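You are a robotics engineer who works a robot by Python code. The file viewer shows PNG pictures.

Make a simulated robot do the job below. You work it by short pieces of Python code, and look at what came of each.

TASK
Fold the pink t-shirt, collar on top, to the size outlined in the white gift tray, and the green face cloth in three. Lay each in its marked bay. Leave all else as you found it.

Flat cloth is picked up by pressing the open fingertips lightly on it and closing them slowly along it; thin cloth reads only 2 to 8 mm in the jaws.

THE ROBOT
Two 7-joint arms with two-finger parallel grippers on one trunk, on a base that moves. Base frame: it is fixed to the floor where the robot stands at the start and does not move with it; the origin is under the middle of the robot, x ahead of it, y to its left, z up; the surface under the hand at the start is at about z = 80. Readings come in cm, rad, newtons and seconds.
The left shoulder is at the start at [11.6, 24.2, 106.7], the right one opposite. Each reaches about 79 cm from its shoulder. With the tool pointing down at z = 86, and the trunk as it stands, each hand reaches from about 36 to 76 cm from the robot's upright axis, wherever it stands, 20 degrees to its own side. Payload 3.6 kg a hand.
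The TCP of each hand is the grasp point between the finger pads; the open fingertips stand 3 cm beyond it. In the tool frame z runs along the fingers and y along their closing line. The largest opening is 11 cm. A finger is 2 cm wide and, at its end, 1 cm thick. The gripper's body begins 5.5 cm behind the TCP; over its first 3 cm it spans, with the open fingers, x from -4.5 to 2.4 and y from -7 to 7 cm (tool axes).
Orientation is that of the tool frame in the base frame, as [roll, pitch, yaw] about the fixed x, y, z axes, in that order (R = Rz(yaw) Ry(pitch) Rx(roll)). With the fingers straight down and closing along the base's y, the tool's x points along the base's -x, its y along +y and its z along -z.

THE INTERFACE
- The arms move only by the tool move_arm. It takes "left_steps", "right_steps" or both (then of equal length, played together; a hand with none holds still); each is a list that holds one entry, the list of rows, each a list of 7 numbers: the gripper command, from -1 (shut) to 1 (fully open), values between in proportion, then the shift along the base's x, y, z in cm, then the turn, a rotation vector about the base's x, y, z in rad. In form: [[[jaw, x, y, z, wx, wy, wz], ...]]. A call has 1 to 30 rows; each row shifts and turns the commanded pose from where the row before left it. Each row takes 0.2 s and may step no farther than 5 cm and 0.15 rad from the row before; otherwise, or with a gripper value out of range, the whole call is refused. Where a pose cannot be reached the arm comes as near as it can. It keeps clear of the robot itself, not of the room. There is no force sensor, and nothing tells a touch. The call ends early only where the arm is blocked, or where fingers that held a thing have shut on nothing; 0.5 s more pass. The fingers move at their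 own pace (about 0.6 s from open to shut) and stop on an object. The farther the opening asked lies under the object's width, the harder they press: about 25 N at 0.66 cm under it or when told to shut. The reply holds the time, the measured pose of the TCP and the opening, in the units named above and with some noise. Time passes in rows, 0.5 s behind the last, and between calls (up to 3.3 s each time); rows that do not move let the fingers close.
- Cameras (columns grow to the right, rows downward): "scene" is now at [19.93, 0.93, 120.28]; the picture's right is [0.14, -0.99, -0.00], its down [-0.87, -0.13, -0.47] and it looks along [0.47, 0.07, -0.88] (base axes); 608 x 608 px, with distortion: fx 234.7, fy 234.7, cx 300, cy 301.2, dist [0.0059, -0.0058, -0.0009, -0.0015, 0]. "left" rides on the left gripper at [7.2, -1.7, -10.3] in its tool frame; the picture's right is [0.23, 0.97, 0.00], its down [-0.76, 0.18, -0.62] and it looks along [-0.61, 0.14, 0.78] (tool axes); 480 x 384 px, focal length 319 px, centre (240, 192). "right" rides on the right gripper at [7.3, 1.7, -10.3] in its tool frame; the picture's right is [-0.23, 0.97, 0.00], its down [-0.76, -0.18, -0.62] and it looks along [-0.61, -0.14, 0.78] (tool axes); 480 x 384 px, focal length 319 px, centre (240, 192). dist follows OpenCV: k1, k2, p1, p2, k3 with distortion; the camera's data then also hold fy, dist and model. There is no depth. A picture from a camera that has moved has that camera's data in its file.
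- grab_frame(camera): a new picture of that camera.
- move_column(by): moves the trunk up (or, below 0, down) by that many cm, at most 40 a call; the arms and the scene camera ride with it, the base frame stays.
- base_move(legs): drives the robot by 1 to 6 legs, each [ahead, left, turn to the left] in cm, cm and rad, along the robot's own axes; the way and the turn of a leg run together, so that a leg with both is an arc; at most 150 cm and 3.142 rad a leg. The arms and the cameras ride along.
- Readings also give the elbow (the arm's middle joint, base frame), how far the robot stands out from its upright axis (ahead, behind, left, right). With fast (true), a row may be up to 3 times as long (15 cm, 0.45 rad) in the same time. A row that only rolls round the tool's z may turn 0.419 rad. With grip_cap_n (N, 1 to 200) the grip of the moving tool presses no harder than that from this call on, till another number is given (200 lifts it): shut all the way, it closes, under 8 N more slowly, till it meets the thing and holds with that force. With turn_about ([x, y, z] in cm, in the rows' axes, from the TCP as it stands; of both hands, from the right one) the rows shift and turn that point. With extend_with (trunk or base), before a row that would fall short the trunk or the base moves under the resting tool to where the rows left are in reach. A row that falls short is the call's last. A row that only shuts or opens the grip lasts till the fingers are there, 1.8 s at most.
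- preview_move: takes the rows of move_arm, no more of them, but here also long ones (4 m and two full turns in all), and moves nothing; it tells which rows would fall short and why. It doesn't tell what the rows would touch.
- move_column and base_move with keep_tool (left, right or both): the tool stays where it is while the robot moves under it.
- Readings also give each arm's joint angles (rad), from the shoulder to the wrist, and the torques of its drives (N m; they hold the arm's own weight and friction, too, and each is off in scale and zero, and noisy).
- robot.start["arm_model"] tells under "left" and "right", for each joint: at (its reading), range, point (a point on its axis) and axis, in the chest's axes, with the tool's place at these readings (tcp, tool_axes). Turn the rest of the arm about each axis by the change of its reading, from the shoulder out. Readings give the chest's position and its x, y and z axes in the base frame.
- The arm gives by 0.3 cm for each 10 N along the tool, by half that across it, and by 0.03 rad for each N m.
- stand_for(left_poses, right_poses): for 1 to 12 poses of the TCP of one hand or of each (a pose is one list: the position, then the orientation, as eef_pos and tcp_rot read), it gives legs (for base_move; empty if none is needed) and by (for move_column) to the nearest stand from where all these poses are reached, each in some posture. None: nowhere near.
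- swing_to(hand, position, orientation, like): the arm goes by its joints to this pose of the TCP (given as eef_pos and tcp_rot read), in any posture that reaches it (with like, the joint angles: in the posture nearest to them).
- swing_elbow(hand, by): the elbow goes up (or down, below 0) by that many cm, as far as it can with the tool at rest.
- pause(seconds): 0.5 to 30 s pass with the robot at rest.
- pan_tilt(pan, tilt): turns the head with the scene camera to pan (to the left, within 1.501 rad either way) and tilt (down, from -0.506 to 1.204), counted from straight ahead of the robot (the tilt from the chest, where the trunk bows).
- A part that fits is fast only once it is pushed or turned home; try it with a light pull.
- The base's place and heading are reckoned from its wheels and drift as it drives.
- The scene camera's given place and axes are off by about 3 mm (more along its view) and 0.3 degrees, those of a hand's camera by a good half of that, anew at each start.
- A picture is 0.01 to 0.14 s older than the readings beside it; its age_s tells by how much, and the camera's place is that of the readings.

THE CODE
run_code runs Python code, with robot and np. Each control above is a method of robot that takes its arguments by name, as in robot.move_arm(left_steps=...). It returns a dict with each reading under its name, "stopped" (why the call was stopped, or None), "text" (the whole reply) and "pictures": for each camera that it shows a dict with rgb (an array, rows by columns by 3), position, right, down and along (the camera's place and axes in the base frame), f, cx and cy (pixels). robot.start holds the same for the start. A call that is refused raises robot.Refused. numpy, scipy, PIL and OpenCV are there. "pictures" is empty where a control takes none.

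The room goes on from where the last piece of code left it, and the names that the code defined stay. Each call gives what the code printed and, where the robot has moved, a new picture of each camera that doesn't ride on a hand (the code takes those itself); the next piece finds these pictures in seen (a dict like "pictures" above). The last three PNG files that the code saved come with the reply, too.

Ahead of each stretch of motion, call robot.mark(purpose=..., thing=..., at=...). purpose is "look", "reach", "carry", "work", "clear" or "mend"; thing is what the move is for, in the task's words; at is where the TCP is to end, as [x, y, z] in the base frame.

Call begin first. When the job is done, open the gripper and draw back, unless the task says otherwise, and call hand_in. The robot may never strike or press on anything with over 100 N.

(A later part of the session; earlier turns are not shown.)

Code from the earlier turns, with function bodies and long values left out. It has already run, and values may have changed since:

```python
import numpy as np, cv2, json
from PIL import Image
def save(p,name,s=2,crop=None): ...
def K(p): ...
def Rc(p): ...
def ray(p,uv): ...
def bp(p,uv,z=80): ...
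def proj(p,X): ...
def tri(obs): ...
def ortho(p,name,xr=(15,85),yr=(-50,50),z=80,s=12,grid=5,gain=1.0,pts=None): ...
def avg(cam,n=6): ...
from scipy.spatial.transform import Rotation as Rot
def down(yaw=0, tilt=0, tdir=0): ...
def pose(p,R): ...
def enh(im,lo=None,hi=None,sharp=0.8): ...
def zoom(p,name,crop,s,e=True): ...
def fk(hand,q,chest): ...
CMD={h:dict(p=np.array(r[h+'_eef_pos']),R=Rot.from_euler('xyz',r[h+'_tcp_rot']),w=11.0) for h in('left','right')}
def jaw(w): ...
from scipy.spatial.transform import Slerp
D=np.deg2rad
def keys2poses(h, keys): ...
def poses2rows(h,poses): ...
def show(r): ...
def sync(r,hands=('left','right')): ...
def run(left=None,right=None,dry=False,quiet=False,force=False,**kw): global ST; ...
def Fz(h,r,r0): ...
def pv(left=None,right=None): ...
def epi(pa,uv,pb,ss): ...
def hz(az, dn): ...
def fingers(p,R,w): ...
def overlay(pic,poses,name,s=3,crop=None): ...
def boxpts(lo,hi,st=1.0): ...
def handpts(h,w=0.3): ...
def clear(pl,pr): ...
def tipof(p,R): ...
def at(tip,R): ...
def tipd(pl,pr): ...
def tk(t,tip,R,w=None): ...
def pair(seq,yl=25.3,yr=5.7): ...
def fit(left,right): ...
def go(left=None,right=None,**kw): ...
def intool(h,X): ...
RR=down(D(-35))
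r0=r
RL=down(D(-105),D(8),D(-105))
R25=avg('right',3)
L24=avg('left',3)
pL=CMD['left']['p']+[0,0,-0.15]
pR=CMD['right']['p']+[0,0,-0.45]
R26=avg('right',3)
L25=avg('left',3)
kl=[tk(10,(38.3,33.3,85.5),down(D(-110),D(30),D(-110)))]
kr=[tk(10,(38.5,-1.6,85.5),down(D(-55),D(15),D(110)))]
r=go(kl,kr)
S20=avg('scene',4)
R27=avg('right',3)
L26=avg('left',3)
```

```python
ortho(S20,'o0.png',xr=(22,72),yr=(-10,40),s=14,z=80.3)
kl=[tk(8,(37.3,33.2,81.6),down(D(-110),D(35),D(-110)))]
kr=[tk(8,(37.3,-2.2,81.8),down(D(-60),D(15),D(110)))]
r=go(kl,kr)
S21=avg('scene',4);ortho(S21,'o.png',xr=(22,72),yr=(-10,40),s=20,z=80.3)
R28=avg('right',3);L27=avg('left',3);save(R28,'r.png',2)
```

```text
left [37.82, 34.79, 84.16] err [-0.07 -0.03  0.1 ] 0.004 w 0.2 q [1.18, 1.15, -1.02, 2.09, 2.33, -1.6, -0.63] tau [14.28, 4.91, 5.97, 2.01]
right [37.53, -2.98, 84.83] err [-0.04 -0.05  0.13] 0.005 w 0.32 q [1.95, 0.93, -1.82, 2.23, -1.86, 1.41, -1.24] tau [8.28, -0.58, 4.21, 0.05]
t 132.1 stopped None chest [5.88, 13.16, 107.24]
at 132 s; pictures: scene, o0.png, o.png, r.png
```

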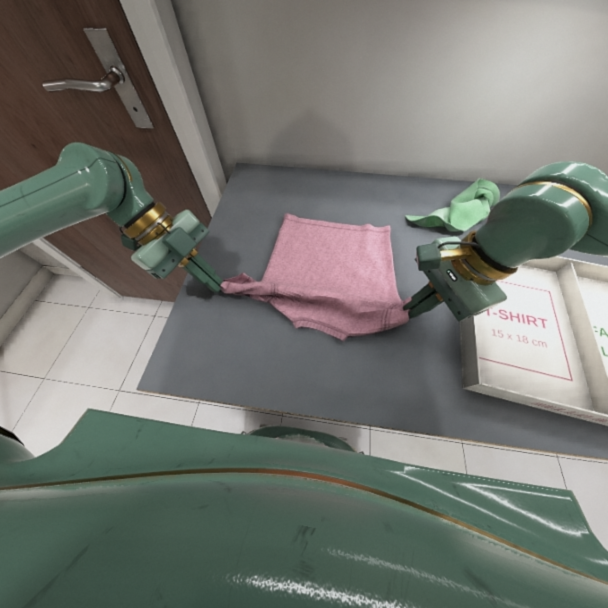

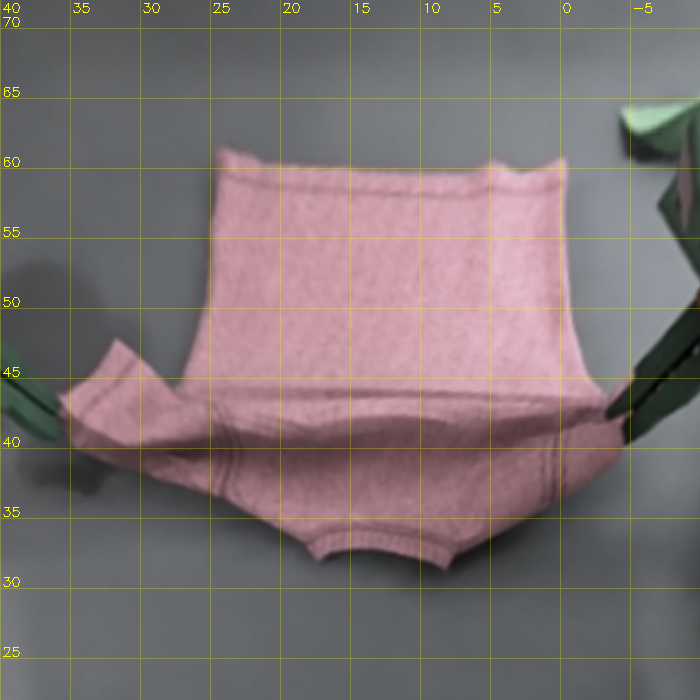

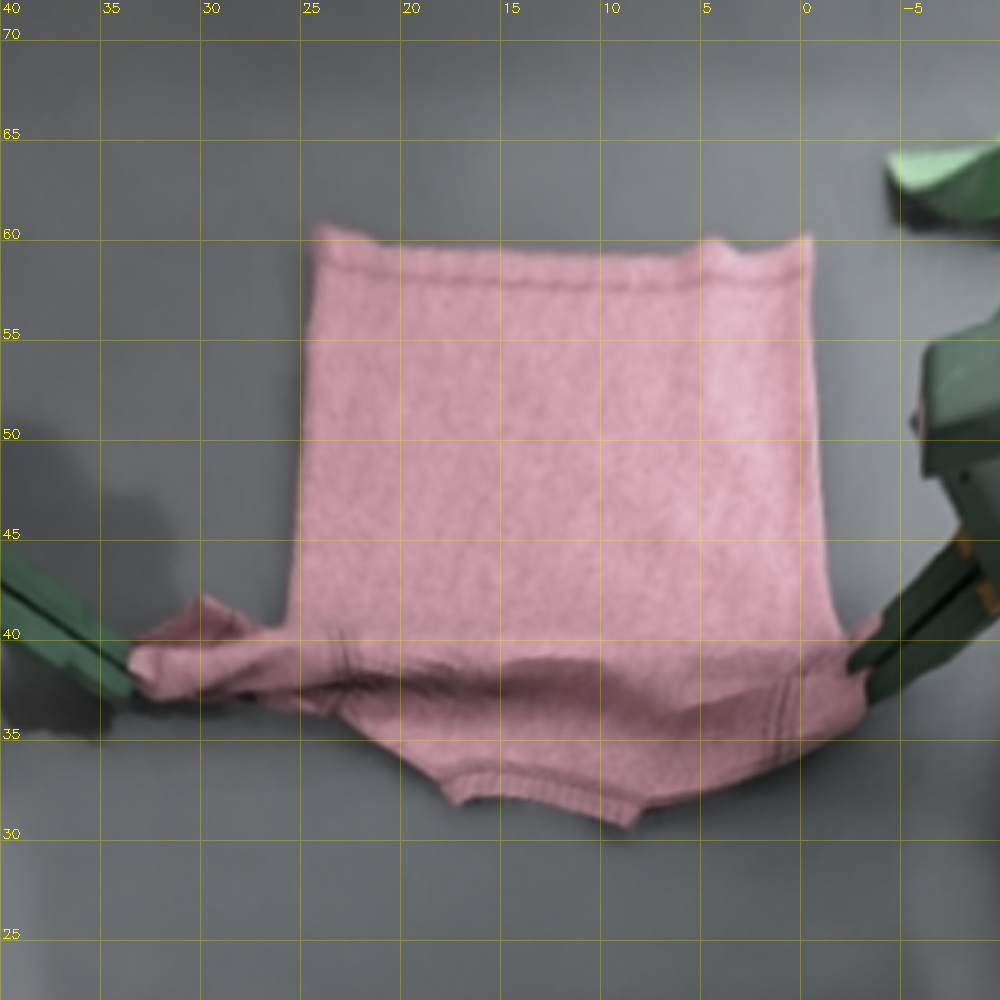

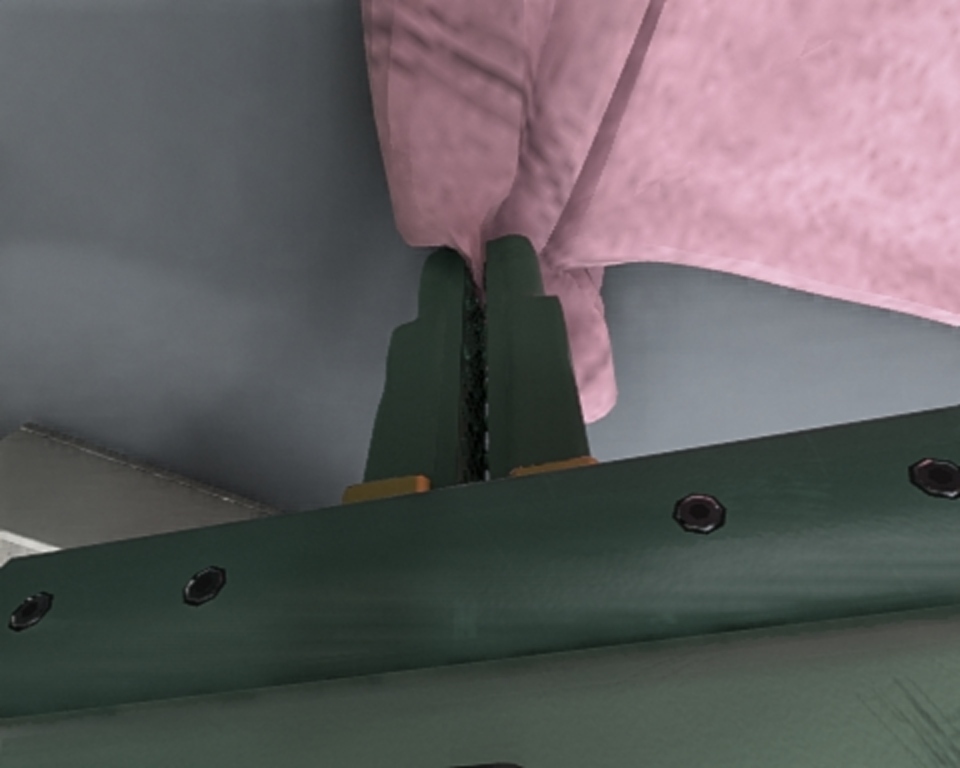

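```python
robot.mark(purpose='reach',thing='pink t-shirt',at=[56.3,24,87])
RL0=CMD['left']['R'];RR0=CMD['right']['R']
RL=down(D(-90),D(25),D(-90));RR=down(D(-90),D(25),D(90))
kl=[tk(2,(37.3,33.4,81.7),RL0,1.6),tk(5,(37.8,35.0,84.5),RL0,2.0),tk(9,(43,33,88),None or RL0,3.0),tk(16,(56.3,23.0,85),RL,3.0)]
kr=[tk(2,(37.3,-2.2,81.9),RR0,2.2),tk(5,(37.5,-2.6,85),RR0,2.6),tk(9,(43,-2,88),down(D(-70),D(18),D(100)),3.0),tk(16,(56.3,1.3,85),RR,3.0)]
r=go(kl,kr)
S22=avg('scene',4);ortho(S22,'o.png',xr=(22,72),yr=(-10,40),s=20,z=80.3)
R29=avg('right',3);L28=avg('left',3);save(R29,'r.png',2);save(L28,'l.png',2)
```

```text
left [56.3, 24.32, 87.81] err [0.   0.05 0.09] 0.002 w 3.04 q [1.55, 0.55, -1.17, 1.45, 2.12, -1.75, -0.19] tau [22.4, 1.1, 6.39, 2.34]
right [56.28, -0.0, 87.79] err [-0.02 -0.03  0.07] 0.002 w 2.96 q [1.87, 0.64, -1.68, 1.46, -1.61, 1.39, -1.22] tau [12.21, 0.38, 5.05, -0.06]
t 136.4 stopped None chest [5.89, 13.16, 107.29]
at 136 s; pictures: scene, o.png, r.png, l.png
```

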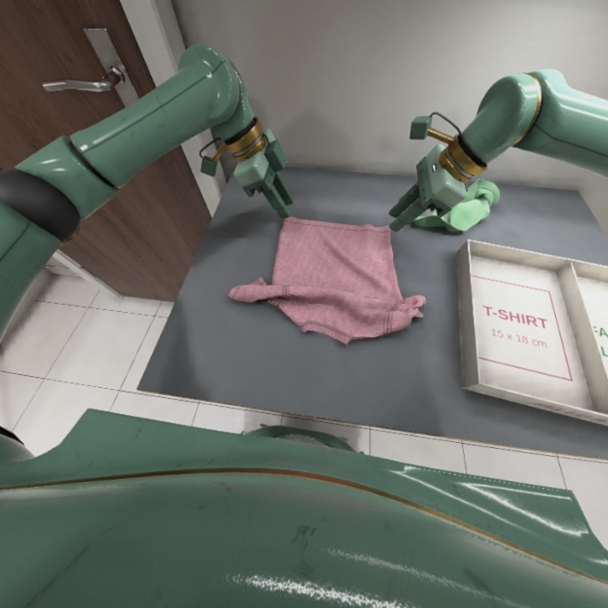

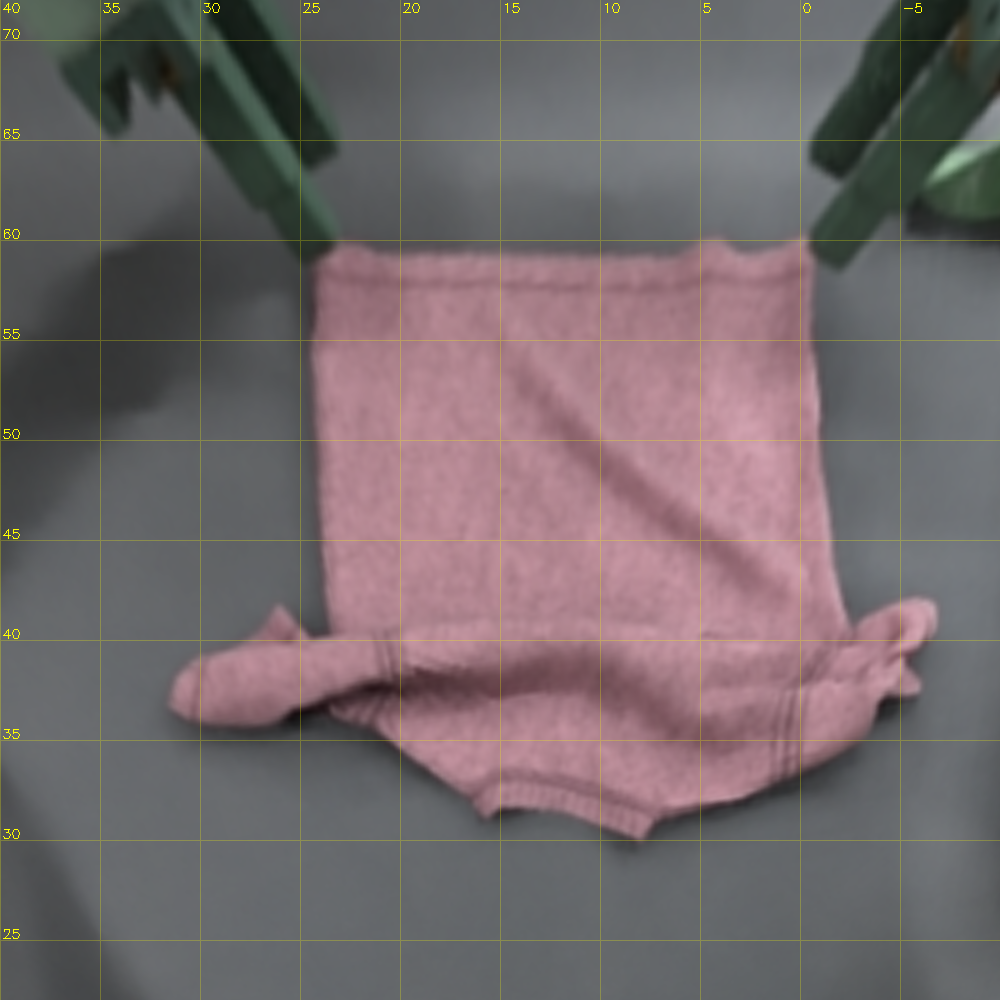

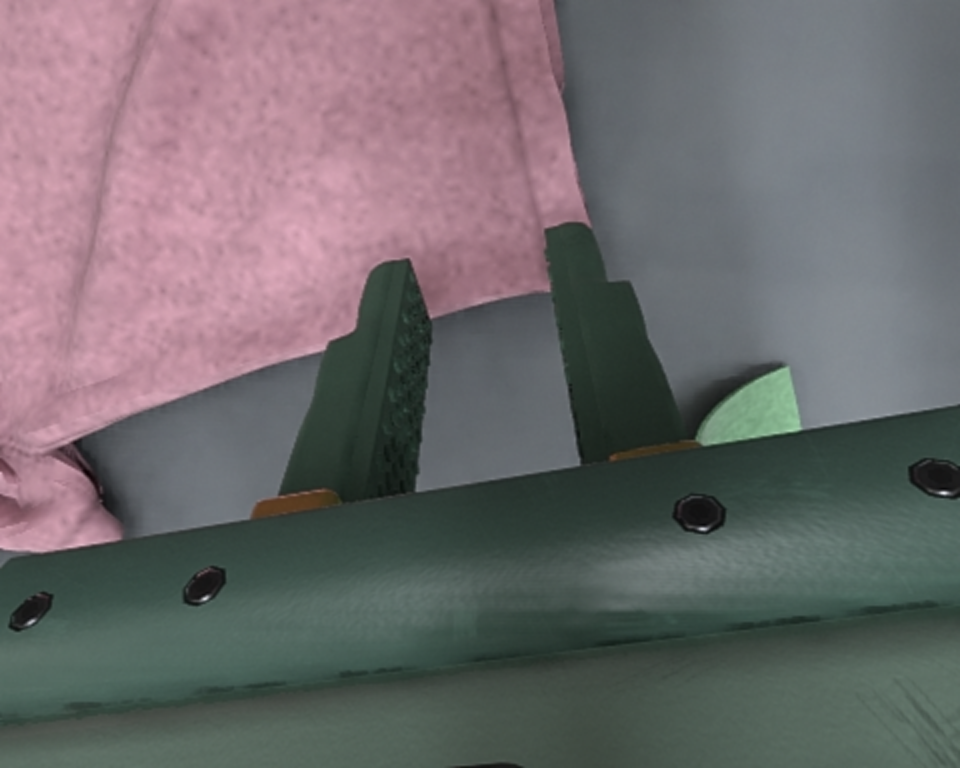

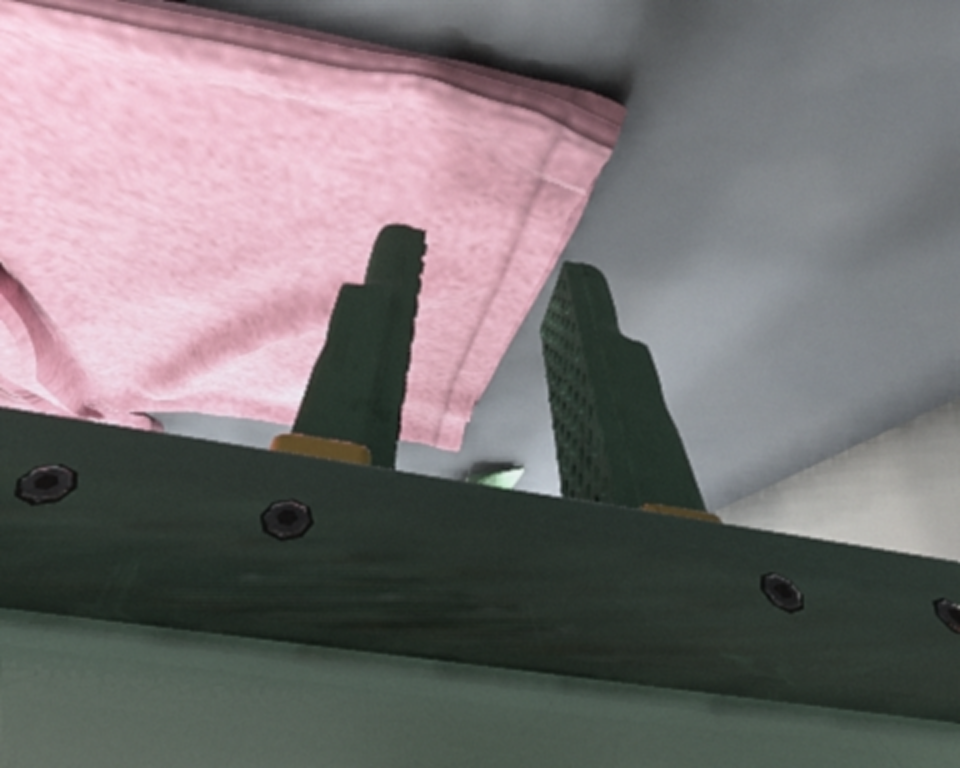

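```python
a=ortho(L28,None,xr=(48,63),yr=(17,28),s=45,z=80.5,grid=1);b=ortho(R29,None,xr=(48,63),yr=(-4,7),s=45,z=80.5,grid=1)
Image.fromarray(np.hstack([a,b])).save('o.png')
```

```text
at 136 s; pictures: o.png
```

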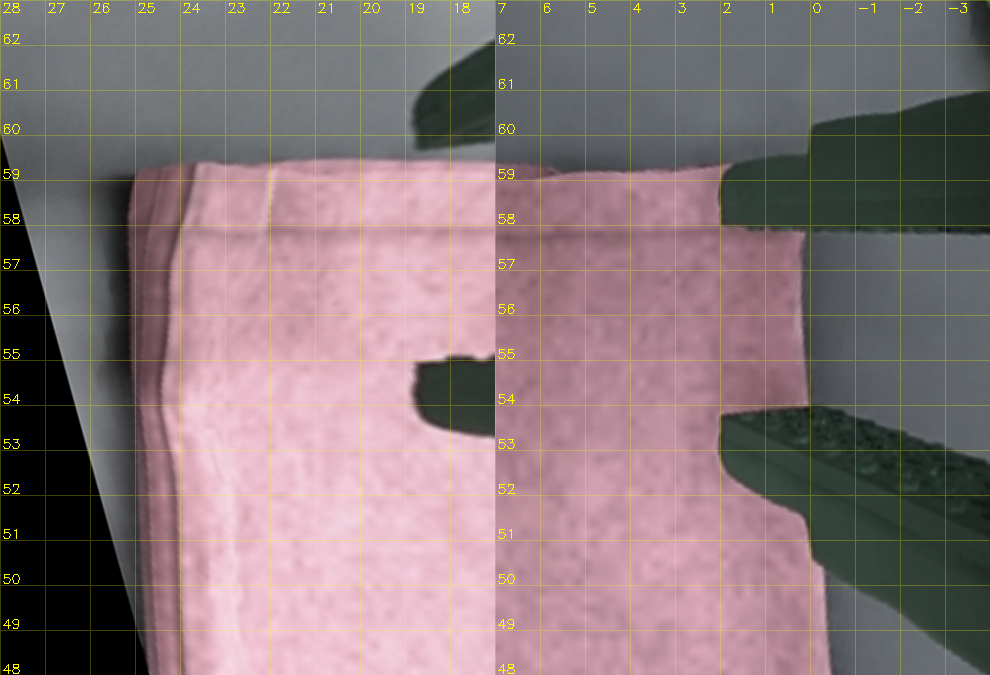

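```python
r0=r
robot.mark(purpose='reach',thing='pink t-shirt',at=[56.3,23.9,83.1])
r=go([tk(5,(56.3,22.6,81.2),RL,3.0),tk(8,(56.3,22.6,80.3),RL,3.0)],[tk(5,(56.3,1.8,81.3),RR,3.0),tk(8,(56.3,1.8,80.45),RR,3.0)])
print(Fz('left',r,r0),Fz('right',r,r0))
R30=avg('right',3);L29=avg('left',3);save(R30,'r.png',2);save(L29,'l.png',2)
```

```text
left [56.24, 23.88, 83.15] err [-0.06  0.01  0.13] 0.002 w 3.04 q [1.46, 0.53, -1.17, 1.43, 2.02, -1.67, -0.26] tau [21.87, 1.32, 6.0, 2.64]
right [56.23, 0.49, 83.46] err [-0.07 -0.04  0.29] 0.003 w 2.96 q [1.79, 0.62, -1.68, 1.44, -1.64, 1.31, -1.2] tau [10.97, 0.1, 4.19, -0.15]
t 138.2 stopped None chest [5.85, 13.17, 107.3]
0.9535314514092204 2.442929724168461
at 138 s; pictures: scene, r.png, l.png
```

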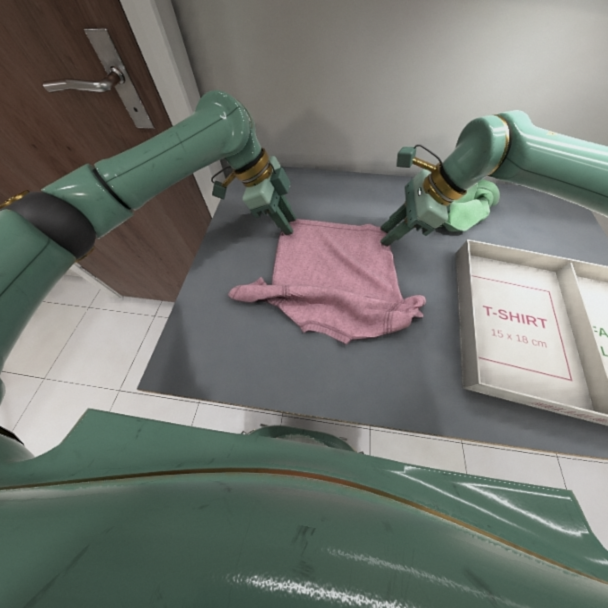

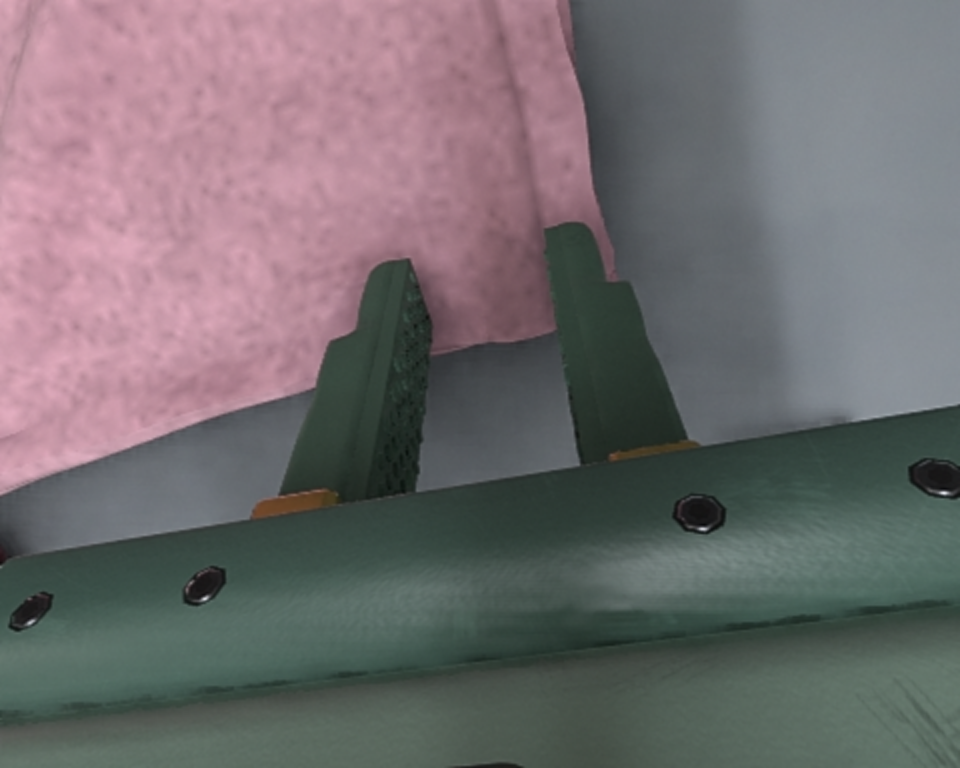

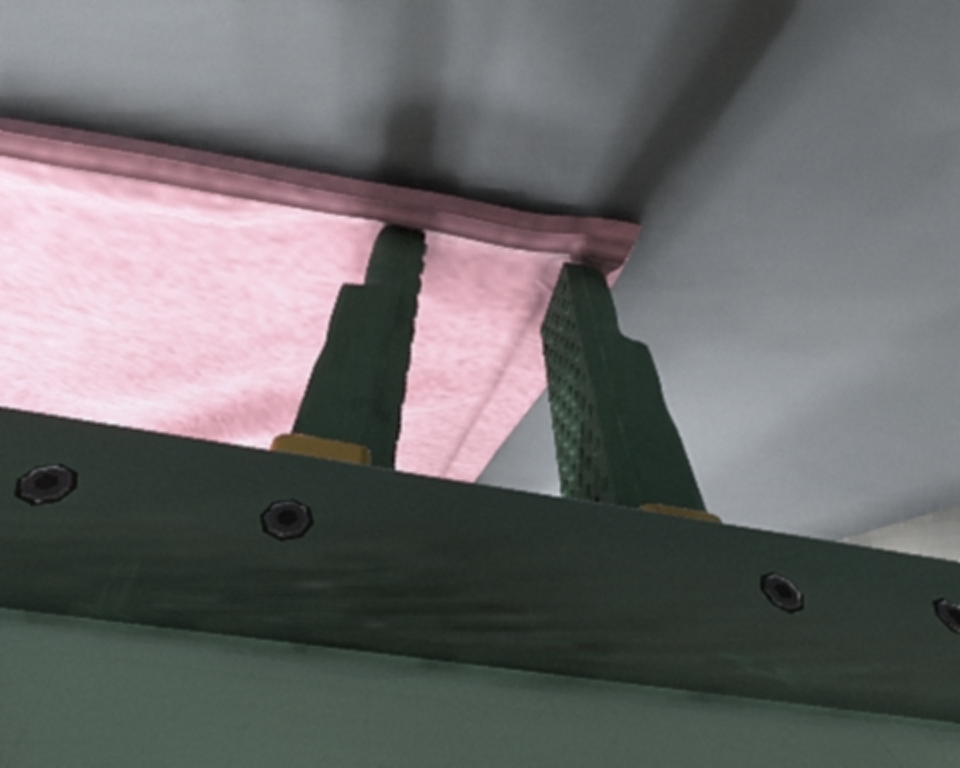

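```python
pL=CMD['left']['p']+[0,0,-0.17];pR=CMD['right']['p']+[0,0,-0.05]
r=go([(1,pL,None,3.0),(7,pL+[0.6,0,0],None,0.0)],[(1,pR,None,3.0),(7,pR+[0.6,0,0],None,0.0)])
if min(r['left_grip_width'],r['right_grip_width'])>0.1:
    robot.mark(purpose='work',thing='pink t-shirt',at=[62.5,24,84])
    r=go([tk(3,(58,22.6,81.2),RL),tk(11,(62.5,22.7,81.3),RL)],[tk(3,(58,1.8,81.3),RR),tk(11,(62.5,1.7,81.4),RR)])
S23=avg('scene',4);ortho(S23,'o.png',xr=(22,72),yr=(-10,40),s=20,z=80.3)
R31=avg('right',3);L30=avg('left',3);save(R31,'r.png',1.5);save(L30,'l.png',1.5)
```

```text
left [56.78, 23.91, 83.07] err [-0.12  0.04  0.22] 0.005 w 0.24 q [1.46, 0.51, -1.16, 1.39, 2.03, -1.68, -0.28] tau [21.75, 1.14, 5.49, 2.09]
right [56.71, 0.51, 83.44] err [-0.19 -0.02  0.32] 0.004 w 0.24 q [1.79, 0.6, -1.68, 1.41, -1.63, 1.32, -1.23] tau [11.13, -0.83, 4.24, -0.5]
t 140.5 stopped None chest [5.8, 13.14, 107.25]
left [62.52, 24.0, 84.06] err [0.02 0.03 0.04] 0.002 w 0.24 q [1.54, 0.35, -1.13, 1.02, 2.06, -1.74, -0.45] tau [25.49, 1.02, 5.45, 2.89]
right [62.41, 0.36, 84.25] err [-0.09 -0.07  0.13] 0.002 w 0.24 q [1.8, 0.44, -1.68, 1.04, -1.57, 1.43, -1.47] tau [13.53, 0.73, 4.32, -0.08]
t 143.3 stopped None chest [5.89, 13.14, 107.26]
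at 143 s; pictures: scene, o.png, r.png, l.png
```

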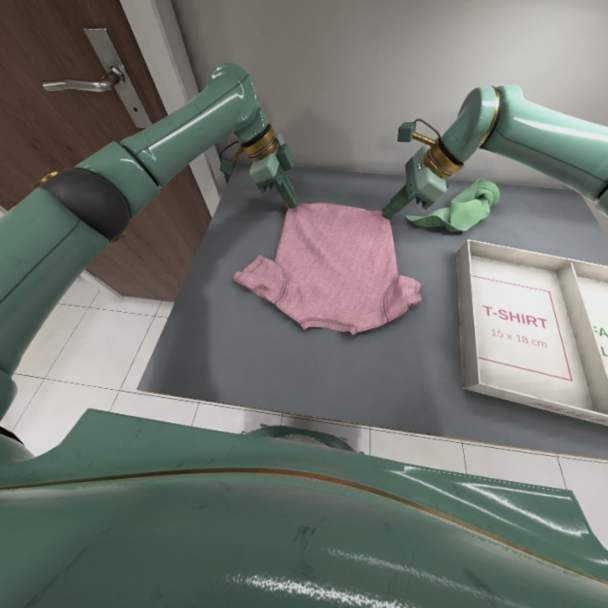

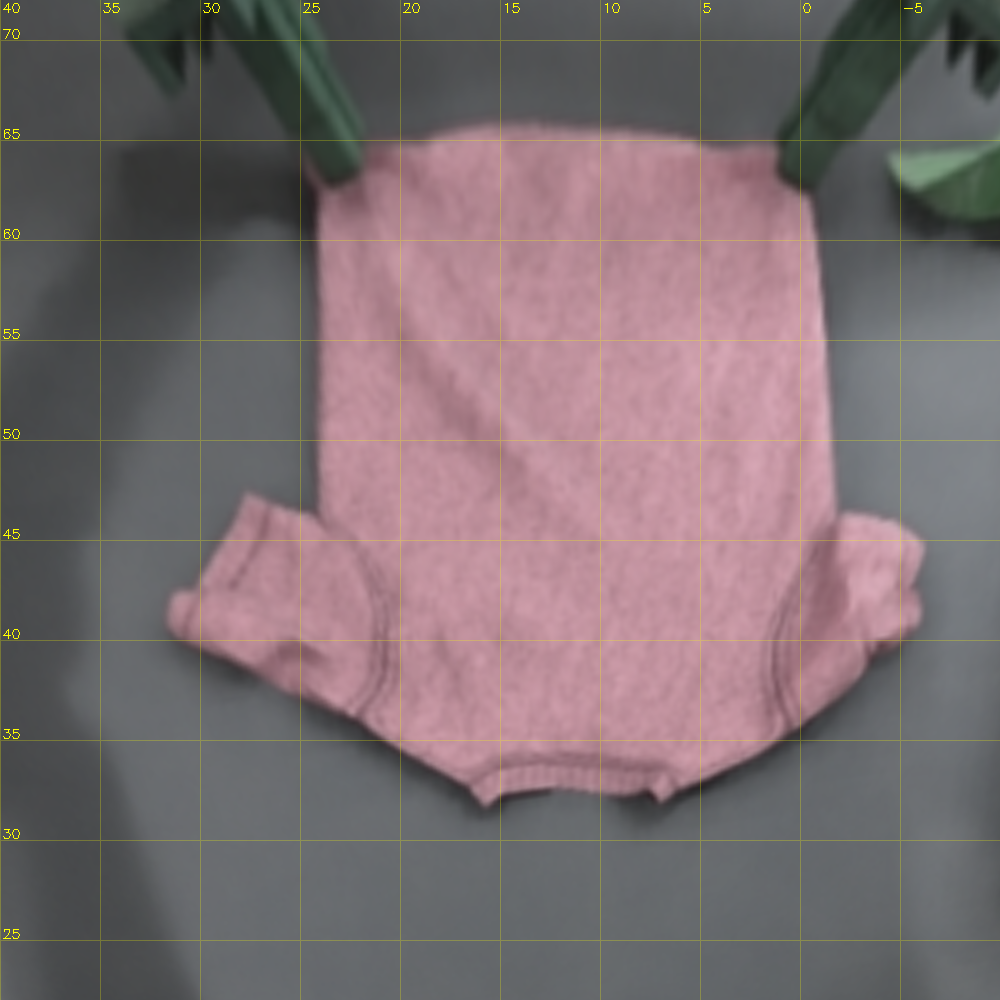

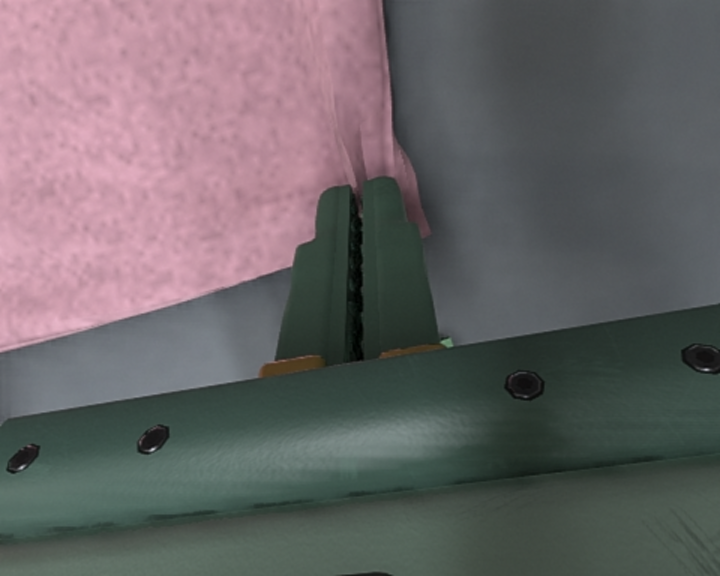

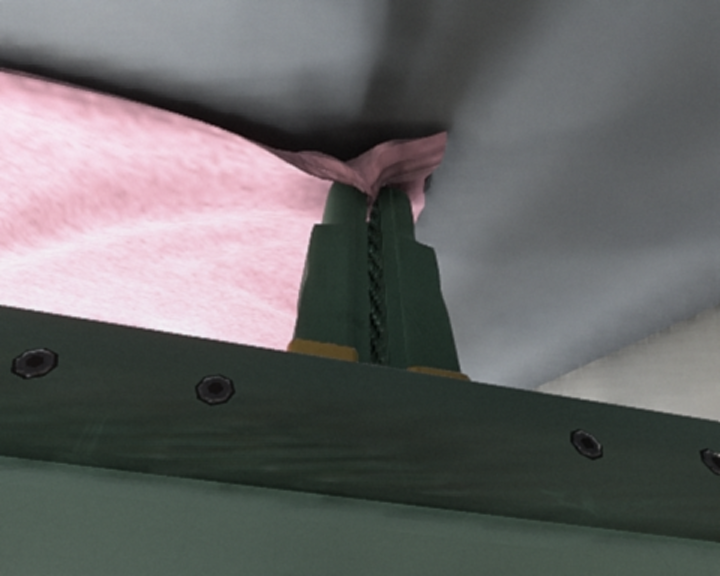

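```python
robot.mark(purpose='reach',thing='pink t-shirt',at=[41.2,30,88])
RS=down(D(-115))
kr=[tk(2,(62.5,1.7,81.2),RR,2.2),tk(5,(62,0.8,84.5),RR,3.0),tk(12,(46,8,89),down(D(-100),D(12),D(90)),3.6),tk(21,(41.0,29.8,85.5),RS,3.6)]
pl,pr=fit(None,kr)
print(clear([(CMD['left']['p'],CMD['left']['R'],0.3)],pr))
r=run(None,pr)
S24=avg('scene',4);R32=avg('right',4);save(R32,'r.png',2.5)
```

```text
[16.7 16.7 17.1 18.  18.8 18.6 18.  17.  15.9 14.7 13.5 12.4 10.9  9.1
  7.6  7.4  6.6  6.6  7.2  7.5  7.6]
PREVIEW right hand would fall short: row 21 (row 21: the arm would meet the other arm; short by 0.3 cm and 0.017 rad; the last pose is in reach with the trunk moved by -5.0 cm; with extend_with the robot looks for a place from which the rows are in reach)
Traceback (most recent call last):
  File "code68", line 7, in <module>
    r=run(None,pr)
  File "code7", line 50, in run
    if not force: raise Exception('not in reach')
                  ^^^^^^^^^^^^^^^^^^^^^^^^^^^^^^^
Exception: not in reach
at 143 s; pictures: scene
```

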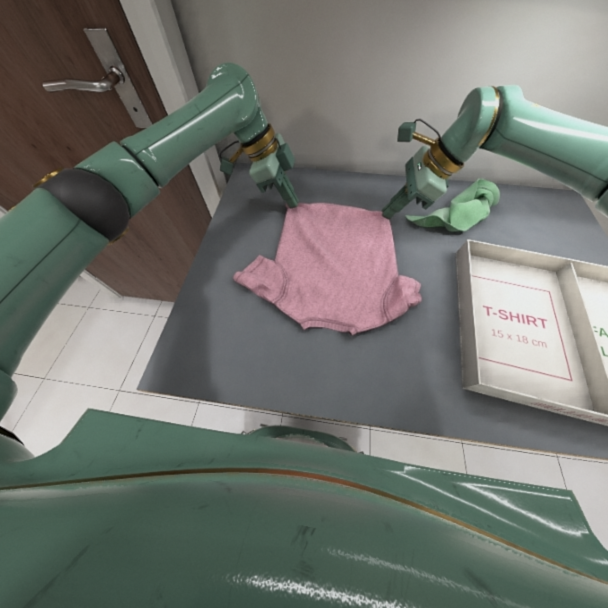

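```python
for yaw,tl,td in[(-115,10,65),(-115,20,65),(-115,15,30),(-25,0,0),(-25,12,65),(-90,15,90)]:
    RS=down(D(yaw),D(tl),D(td))
    print(yaw,tl,td,pv(right=[tk(5,(62,0.8,84.5),RR,3.0),tk(12,(46,8,89),down(D(-100),D(12),D(90)),3.6),tk(21,(41.0,29.8,85.5),RS,3.6),tk(25,(41.2,30.2,80.3),RS,3.6)])[:150])
for tl,td in[(20,90),(30,90),(35,65),(45,60),(45,45),(55,50)]:
    R=down(D(-90),D(tl),D(td))
    print('left end',tl,td,pv(left=[tk(6,(62.5,20,84),down(D(-90),D(12),0)),tk(12,(62.5,15.5,81.8),R)])[:150])
```

```text
-115 10 65 every row is in reach
-115 20 65 every row is in reach
-115 15 30 every row is in reach
-25 0 0 every row is in reach
-25 12 65 every row is in reach
-90 15 90 every row is in reach
left end 20 90 left hand would fall short: row 11, 12 (row 11: the arm is stretched; short by 0.6 cm and 0.035 rad; the last pose is in reach with the trunk moved by
left end 30 90 left hand would fall short: row 10, 11, 12 (row 10: joint 2 at its end (1 is at the shoulder); short by 0.5 cm and 0.035 rad; the last pose is in reac
left end 35 65 every row is in reach
left end 45 60 every row is in reach
left end 45 45 every row is in reach
left end 55 50 every row is in reach
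at 143 s; pictures: scene
```

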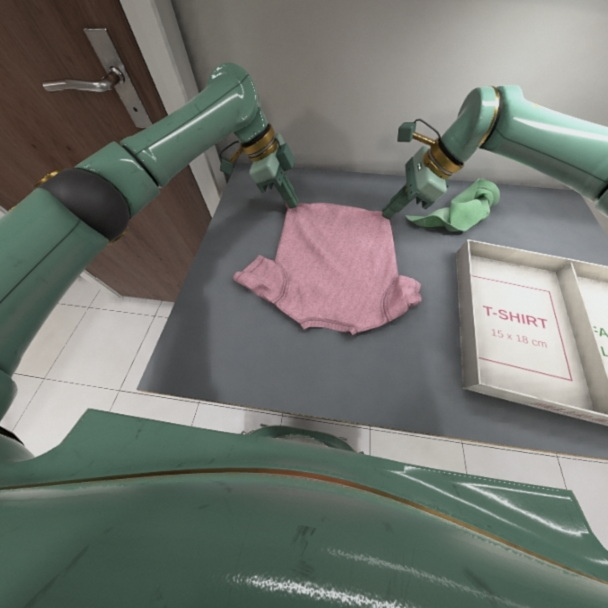

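```python
RS=down(D(-115),D(10),D(65))
kr=[tk(2,(62.5,1.7,81.2),RR,2.2),tk(5,(62,0.8,84.5),RR,3.0),tk(12,(46,8,89),down(D(-100),D(15),D(85)),3.6),tk(21,(40.8,29.3,85.5),RS,3.6)]
r=go(None,kr)
S24=avg('scene',4);R32=avg('right',4);save(R32,'r.png',2.5)
```

```text
left [62.49, 24.01, 84.07] err [-0.01  0.04  0.05] 0.002 w 0.24 q [1.54, 0.35, -1.13, 1.02, 2.06, -1.75, -0.45] tau [25.24, 0.76, 5.46, 2.59]
right [40.5, 28.79, 88.54] err [-0.08 -0.04  0.09] 0.002 w 3.6 q [2.0, -0.17, -1.71, 1.48, -1.92, 1.51, 0.07] tau [9.87, 2.76, 4.99, -0.82]
t 148.0 stopped None chest [5.93, 13.18, 107.17]
at 148 s; pictures: scene, r.png
```

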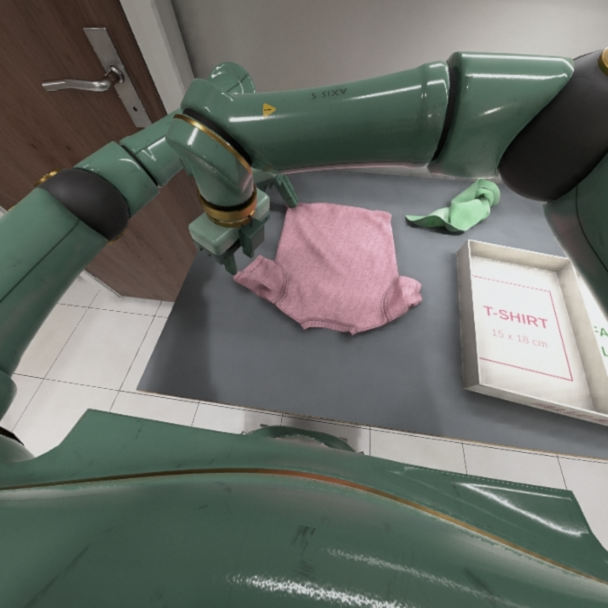

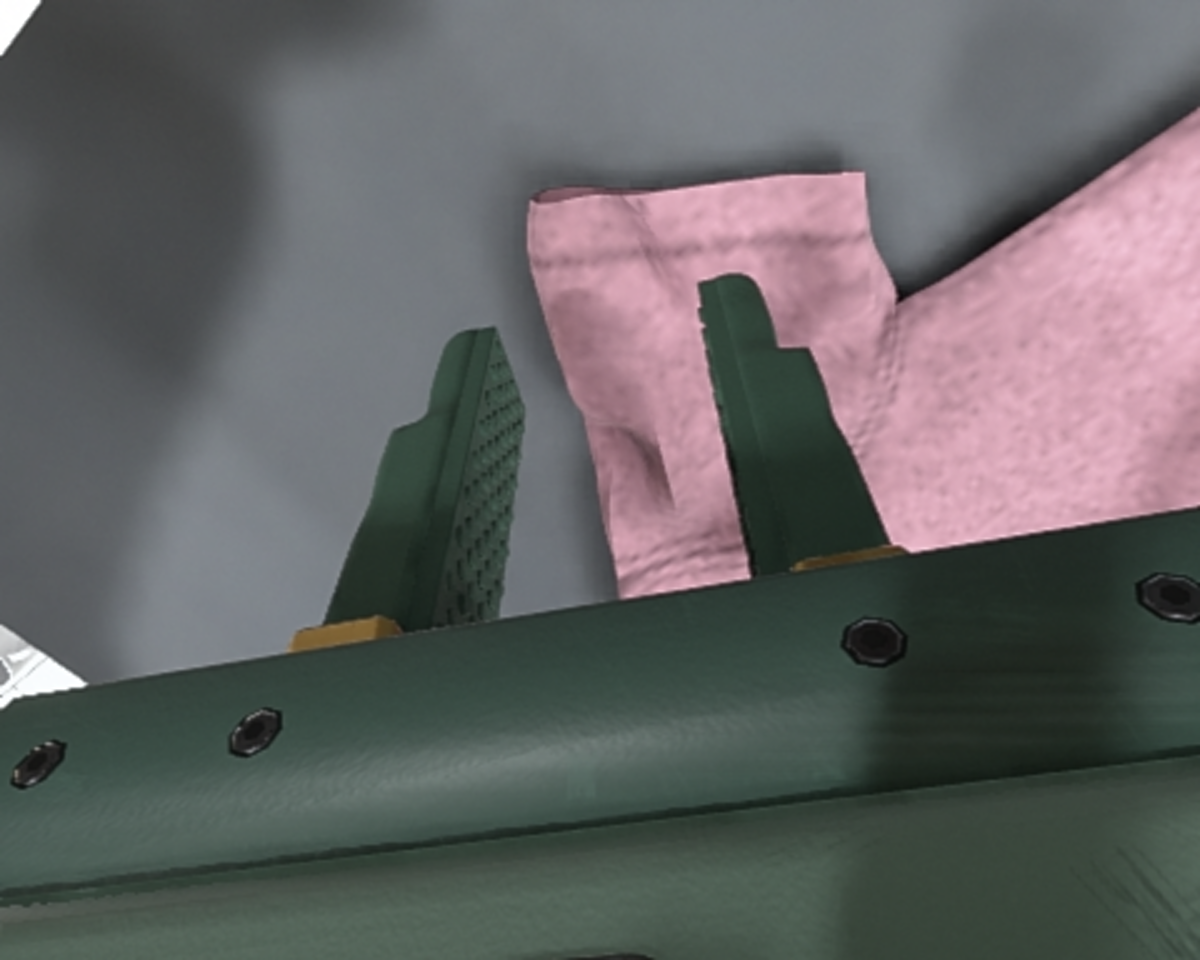

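```python
print(tri([(R32,(212,80)),(S24,(233.5,276))]))
ortho(R32,'o2.png',xr=(35,50),yr=(20,35),s=50,z=81,grid=1)
ortho(S24,'o.png',xr=(27,70),yr=(-10,35),s=22,z=80.4,grid=5)
```

```text
(array([40.6281694 , 31.52100591, 80.81058462]), [0.27, 0.27])
at 148 s; pictures: o2.png, o.png
```

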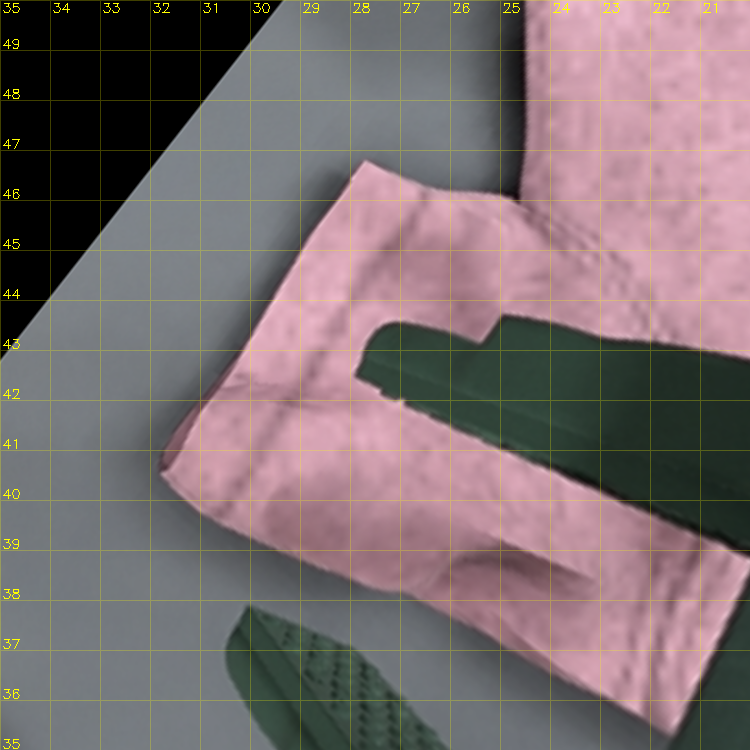

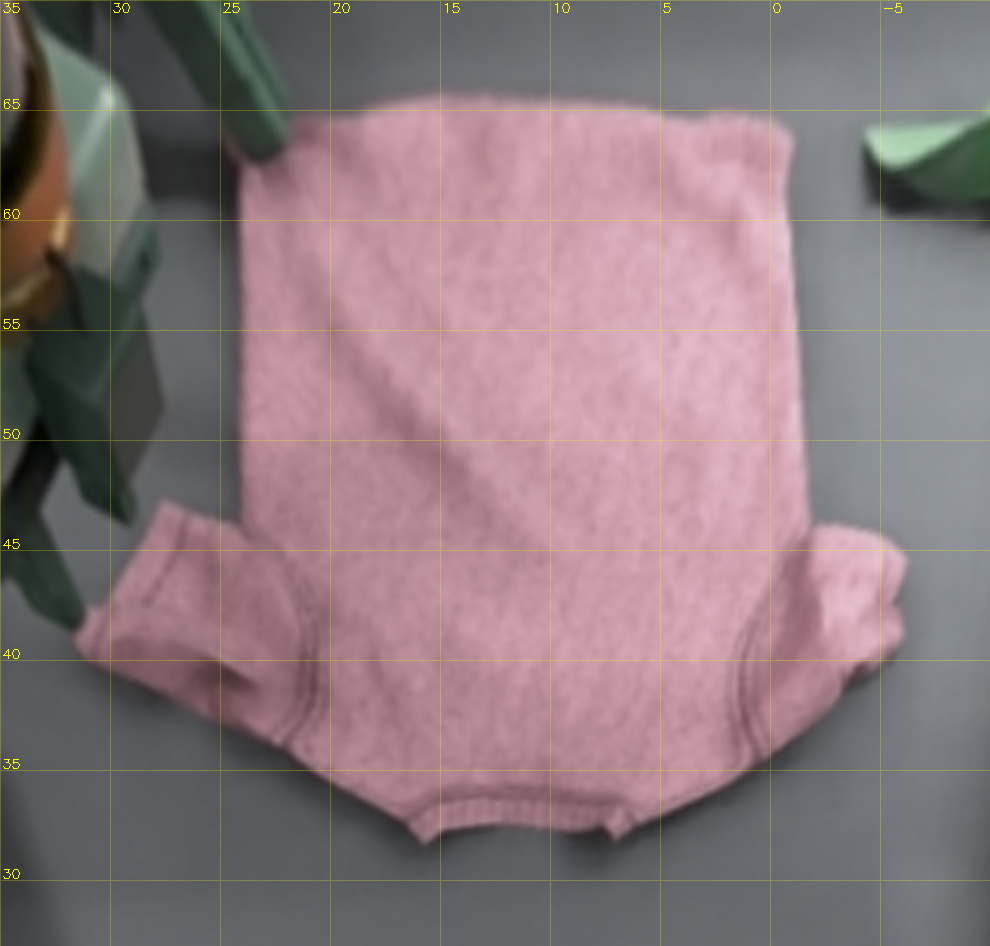

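```python
RS=down(D(-118),D(8),D(62))
r=go(None,[tk(5,(40.8,30.0,81.2),RS,3.3),tk(7,(40.8,30.0,80.2),RS,3.3),tk(8,(40.8,30.0,80.2),RS,3.3),tk(14,(40.8,30.0,80.2),RS,0.0)])
R33=avg('right',3);save(R33,'r.png',2)
def fold_paths(spec,n):
    # spec: hand -> (start tip, end tip, apex height, start R, end R)
    out={}
    for h,(a,b,H,R0,R1) in spec.items():
        a=np.array(a,float);b=np.array(b,float);sl=Slerp([0,1],Rot.concatenate([R0,R1]));ps=[]
        for i in range(1,n+1):
            u=i/n;s=0.5*u+0.5*(3*u*u-2*u**3);ph=np.pi*s
            p=a+(b-a)*(1-np.cos(ph))/2;p[2]+=H*np.sin(ph)
            R=sl(s);ps.append((at(p,R),R,CMD[h]['w']))
        out[h]=ps
    return out.get('left'),out.get('right')
tl=tipof(CMD['left']['p'],CMD['left']['R']);tr=tipof(CMD['right']['p'],CMD['right']['R'])
for RLe in(down(D(-90),D(35),D(65)),down(D(-90),D(42),D(62))):
  for tlt in (45,55):
    RRe=Rot.from_euler('x',D(tlt))*down(D(-100))
    pl,pr=fold_paths({'left':(tl,(62.5,15.2,82.0),2.3,CMD['left']['R'],RLe),'right':(tr,(41.0,8.0,82.3),8.5,CMD['right']['R'],RRe)},20)
    print(tlt,clear(pl,pr).min(),tipd(pl,pr));run(pl,pr,dry=True)
```

```text
left [62.47, 24.02, 84.08] err [-0.03  0.05  0.06] 0.002 w 0.24 q [1.54, 0.35, -1.13, 1.02, 2.06, -1.75, -0.45] tau [25.34, 0.45, 5.42, 2.9]
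right [40.56, 29.55, 83.36] err [-0.04 -0.08  0.19] 0.003 w 0.24 q [1.91, -0.23, -1.78, 1.4, -1.96, 1.47, 0.12] tau [9.39, 1.59, 4.27, -0.69]
t 151.7 stopped None chest [5.91, 13.18, 107.17]
45 4.8 [22.9 22.8 22.8 22.7 22.6 22.5 22.5 22.4 22.4 22.4 22.4 22.4 22.5 22.6
 22.6 22.6 22.7 22.7 22.7 22.7]
left max step 0.92 0.064 n 20
right max step 2.28 0.045 n 20
PREVIEW every row is in reach
55 5.3 [22.9 22.8 22.8 22.7 22.6 22.5 22.5 22.4 22.4 22.4 22.4 22.4 22.5 22.6
 22.6 22.6 22.7 22.7 22.7 22.7]
left max step 0.92 0.064 n 20
right max step 2.3 0.055 n 20
PREVIEW every row is in reach
45 3.1 [22.9 22.8 22.8 22.7 22.6 22.5 22.5 22.4 22.4 22.4 22.4 22.4 22.5 22.6
 22.6 22.6 22.7 22.7 22.7 22.7]
left max step 0.94 0.071 n 20
right max step 2.28 0.045 n 20
PREVIEW every row is in reach
55 2.6 [22.9 22.8 22.8 22.7 22.6 22.5 22.5 22.4 22.4 22.4 22.4 22.4 22.5 22.6
 22.6 22.6 22.7 22.7 22.7 22.7]
left max step 0.94 0.071 n 20
right max step 2.3 0.055 n 20
PREVIEW every row is in reach
at 152 s; pictures: scene, r.png
```

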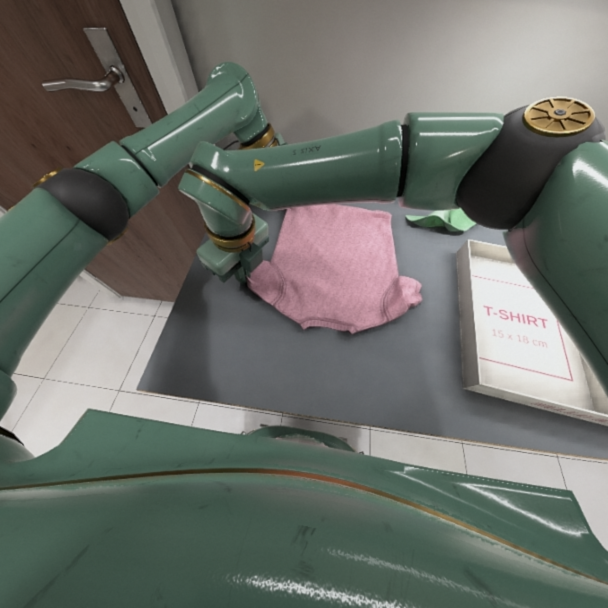

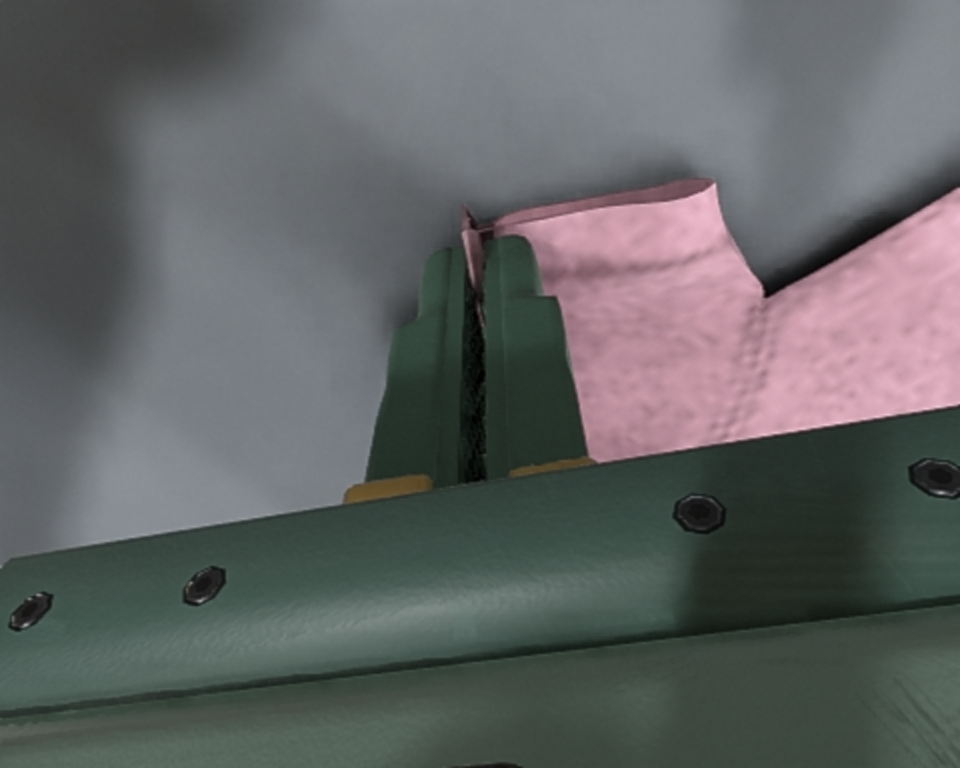

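```python
RLe=down(D(-90),D(35),D(67));RRe=Rot.from_euler('x',D(58))*down(D(-100))
pl,pr=fold_paths({'left':(tl,(62.6,16.0,82.0),2.3,CMD['left']['R'],RLe),'right':(tr,(40.6,8.6,82.3),8.5,CMD['right']['R'],RRe)},20)
robot.mark(purpose='work',thing='pink t-shirt',at=pr[-1][0].tolist())
r=run(pl,pr)
S25=avg('scene',4);ortho(S25,'o.png',xr=(27,70),yr=(-10,35),s=22,z=80.8,grid=5)
R34=avg('right',3);L31=avg('left',3);save(R34,'r.png',2);save(L31,'l.png',2)
```

```text
left [61.9, 14.48, 84.49] err [-0.03  0.06  0.03] 0.002 w 0.24 q [1.73, -0.4, -1.64, 0.37, 1.69, -2.09, -0.09] tau [23.57, -0.18, 2.67, 0.86]
right [40.55, 5.92, 83.99] err [-0.05 -0.14  0.1 ] 0.007 w 0.24 q [1.36, 0.96, -1.43, 2.1, -1.48, 0.72, -0.8] tau [8.1, 2.75, 4.05, 2.09]
t 156.1 stopped None chest [5.93, 13.15, 107.17]
at 156 s; pictures: scene, o.png, r.png, l.png
```

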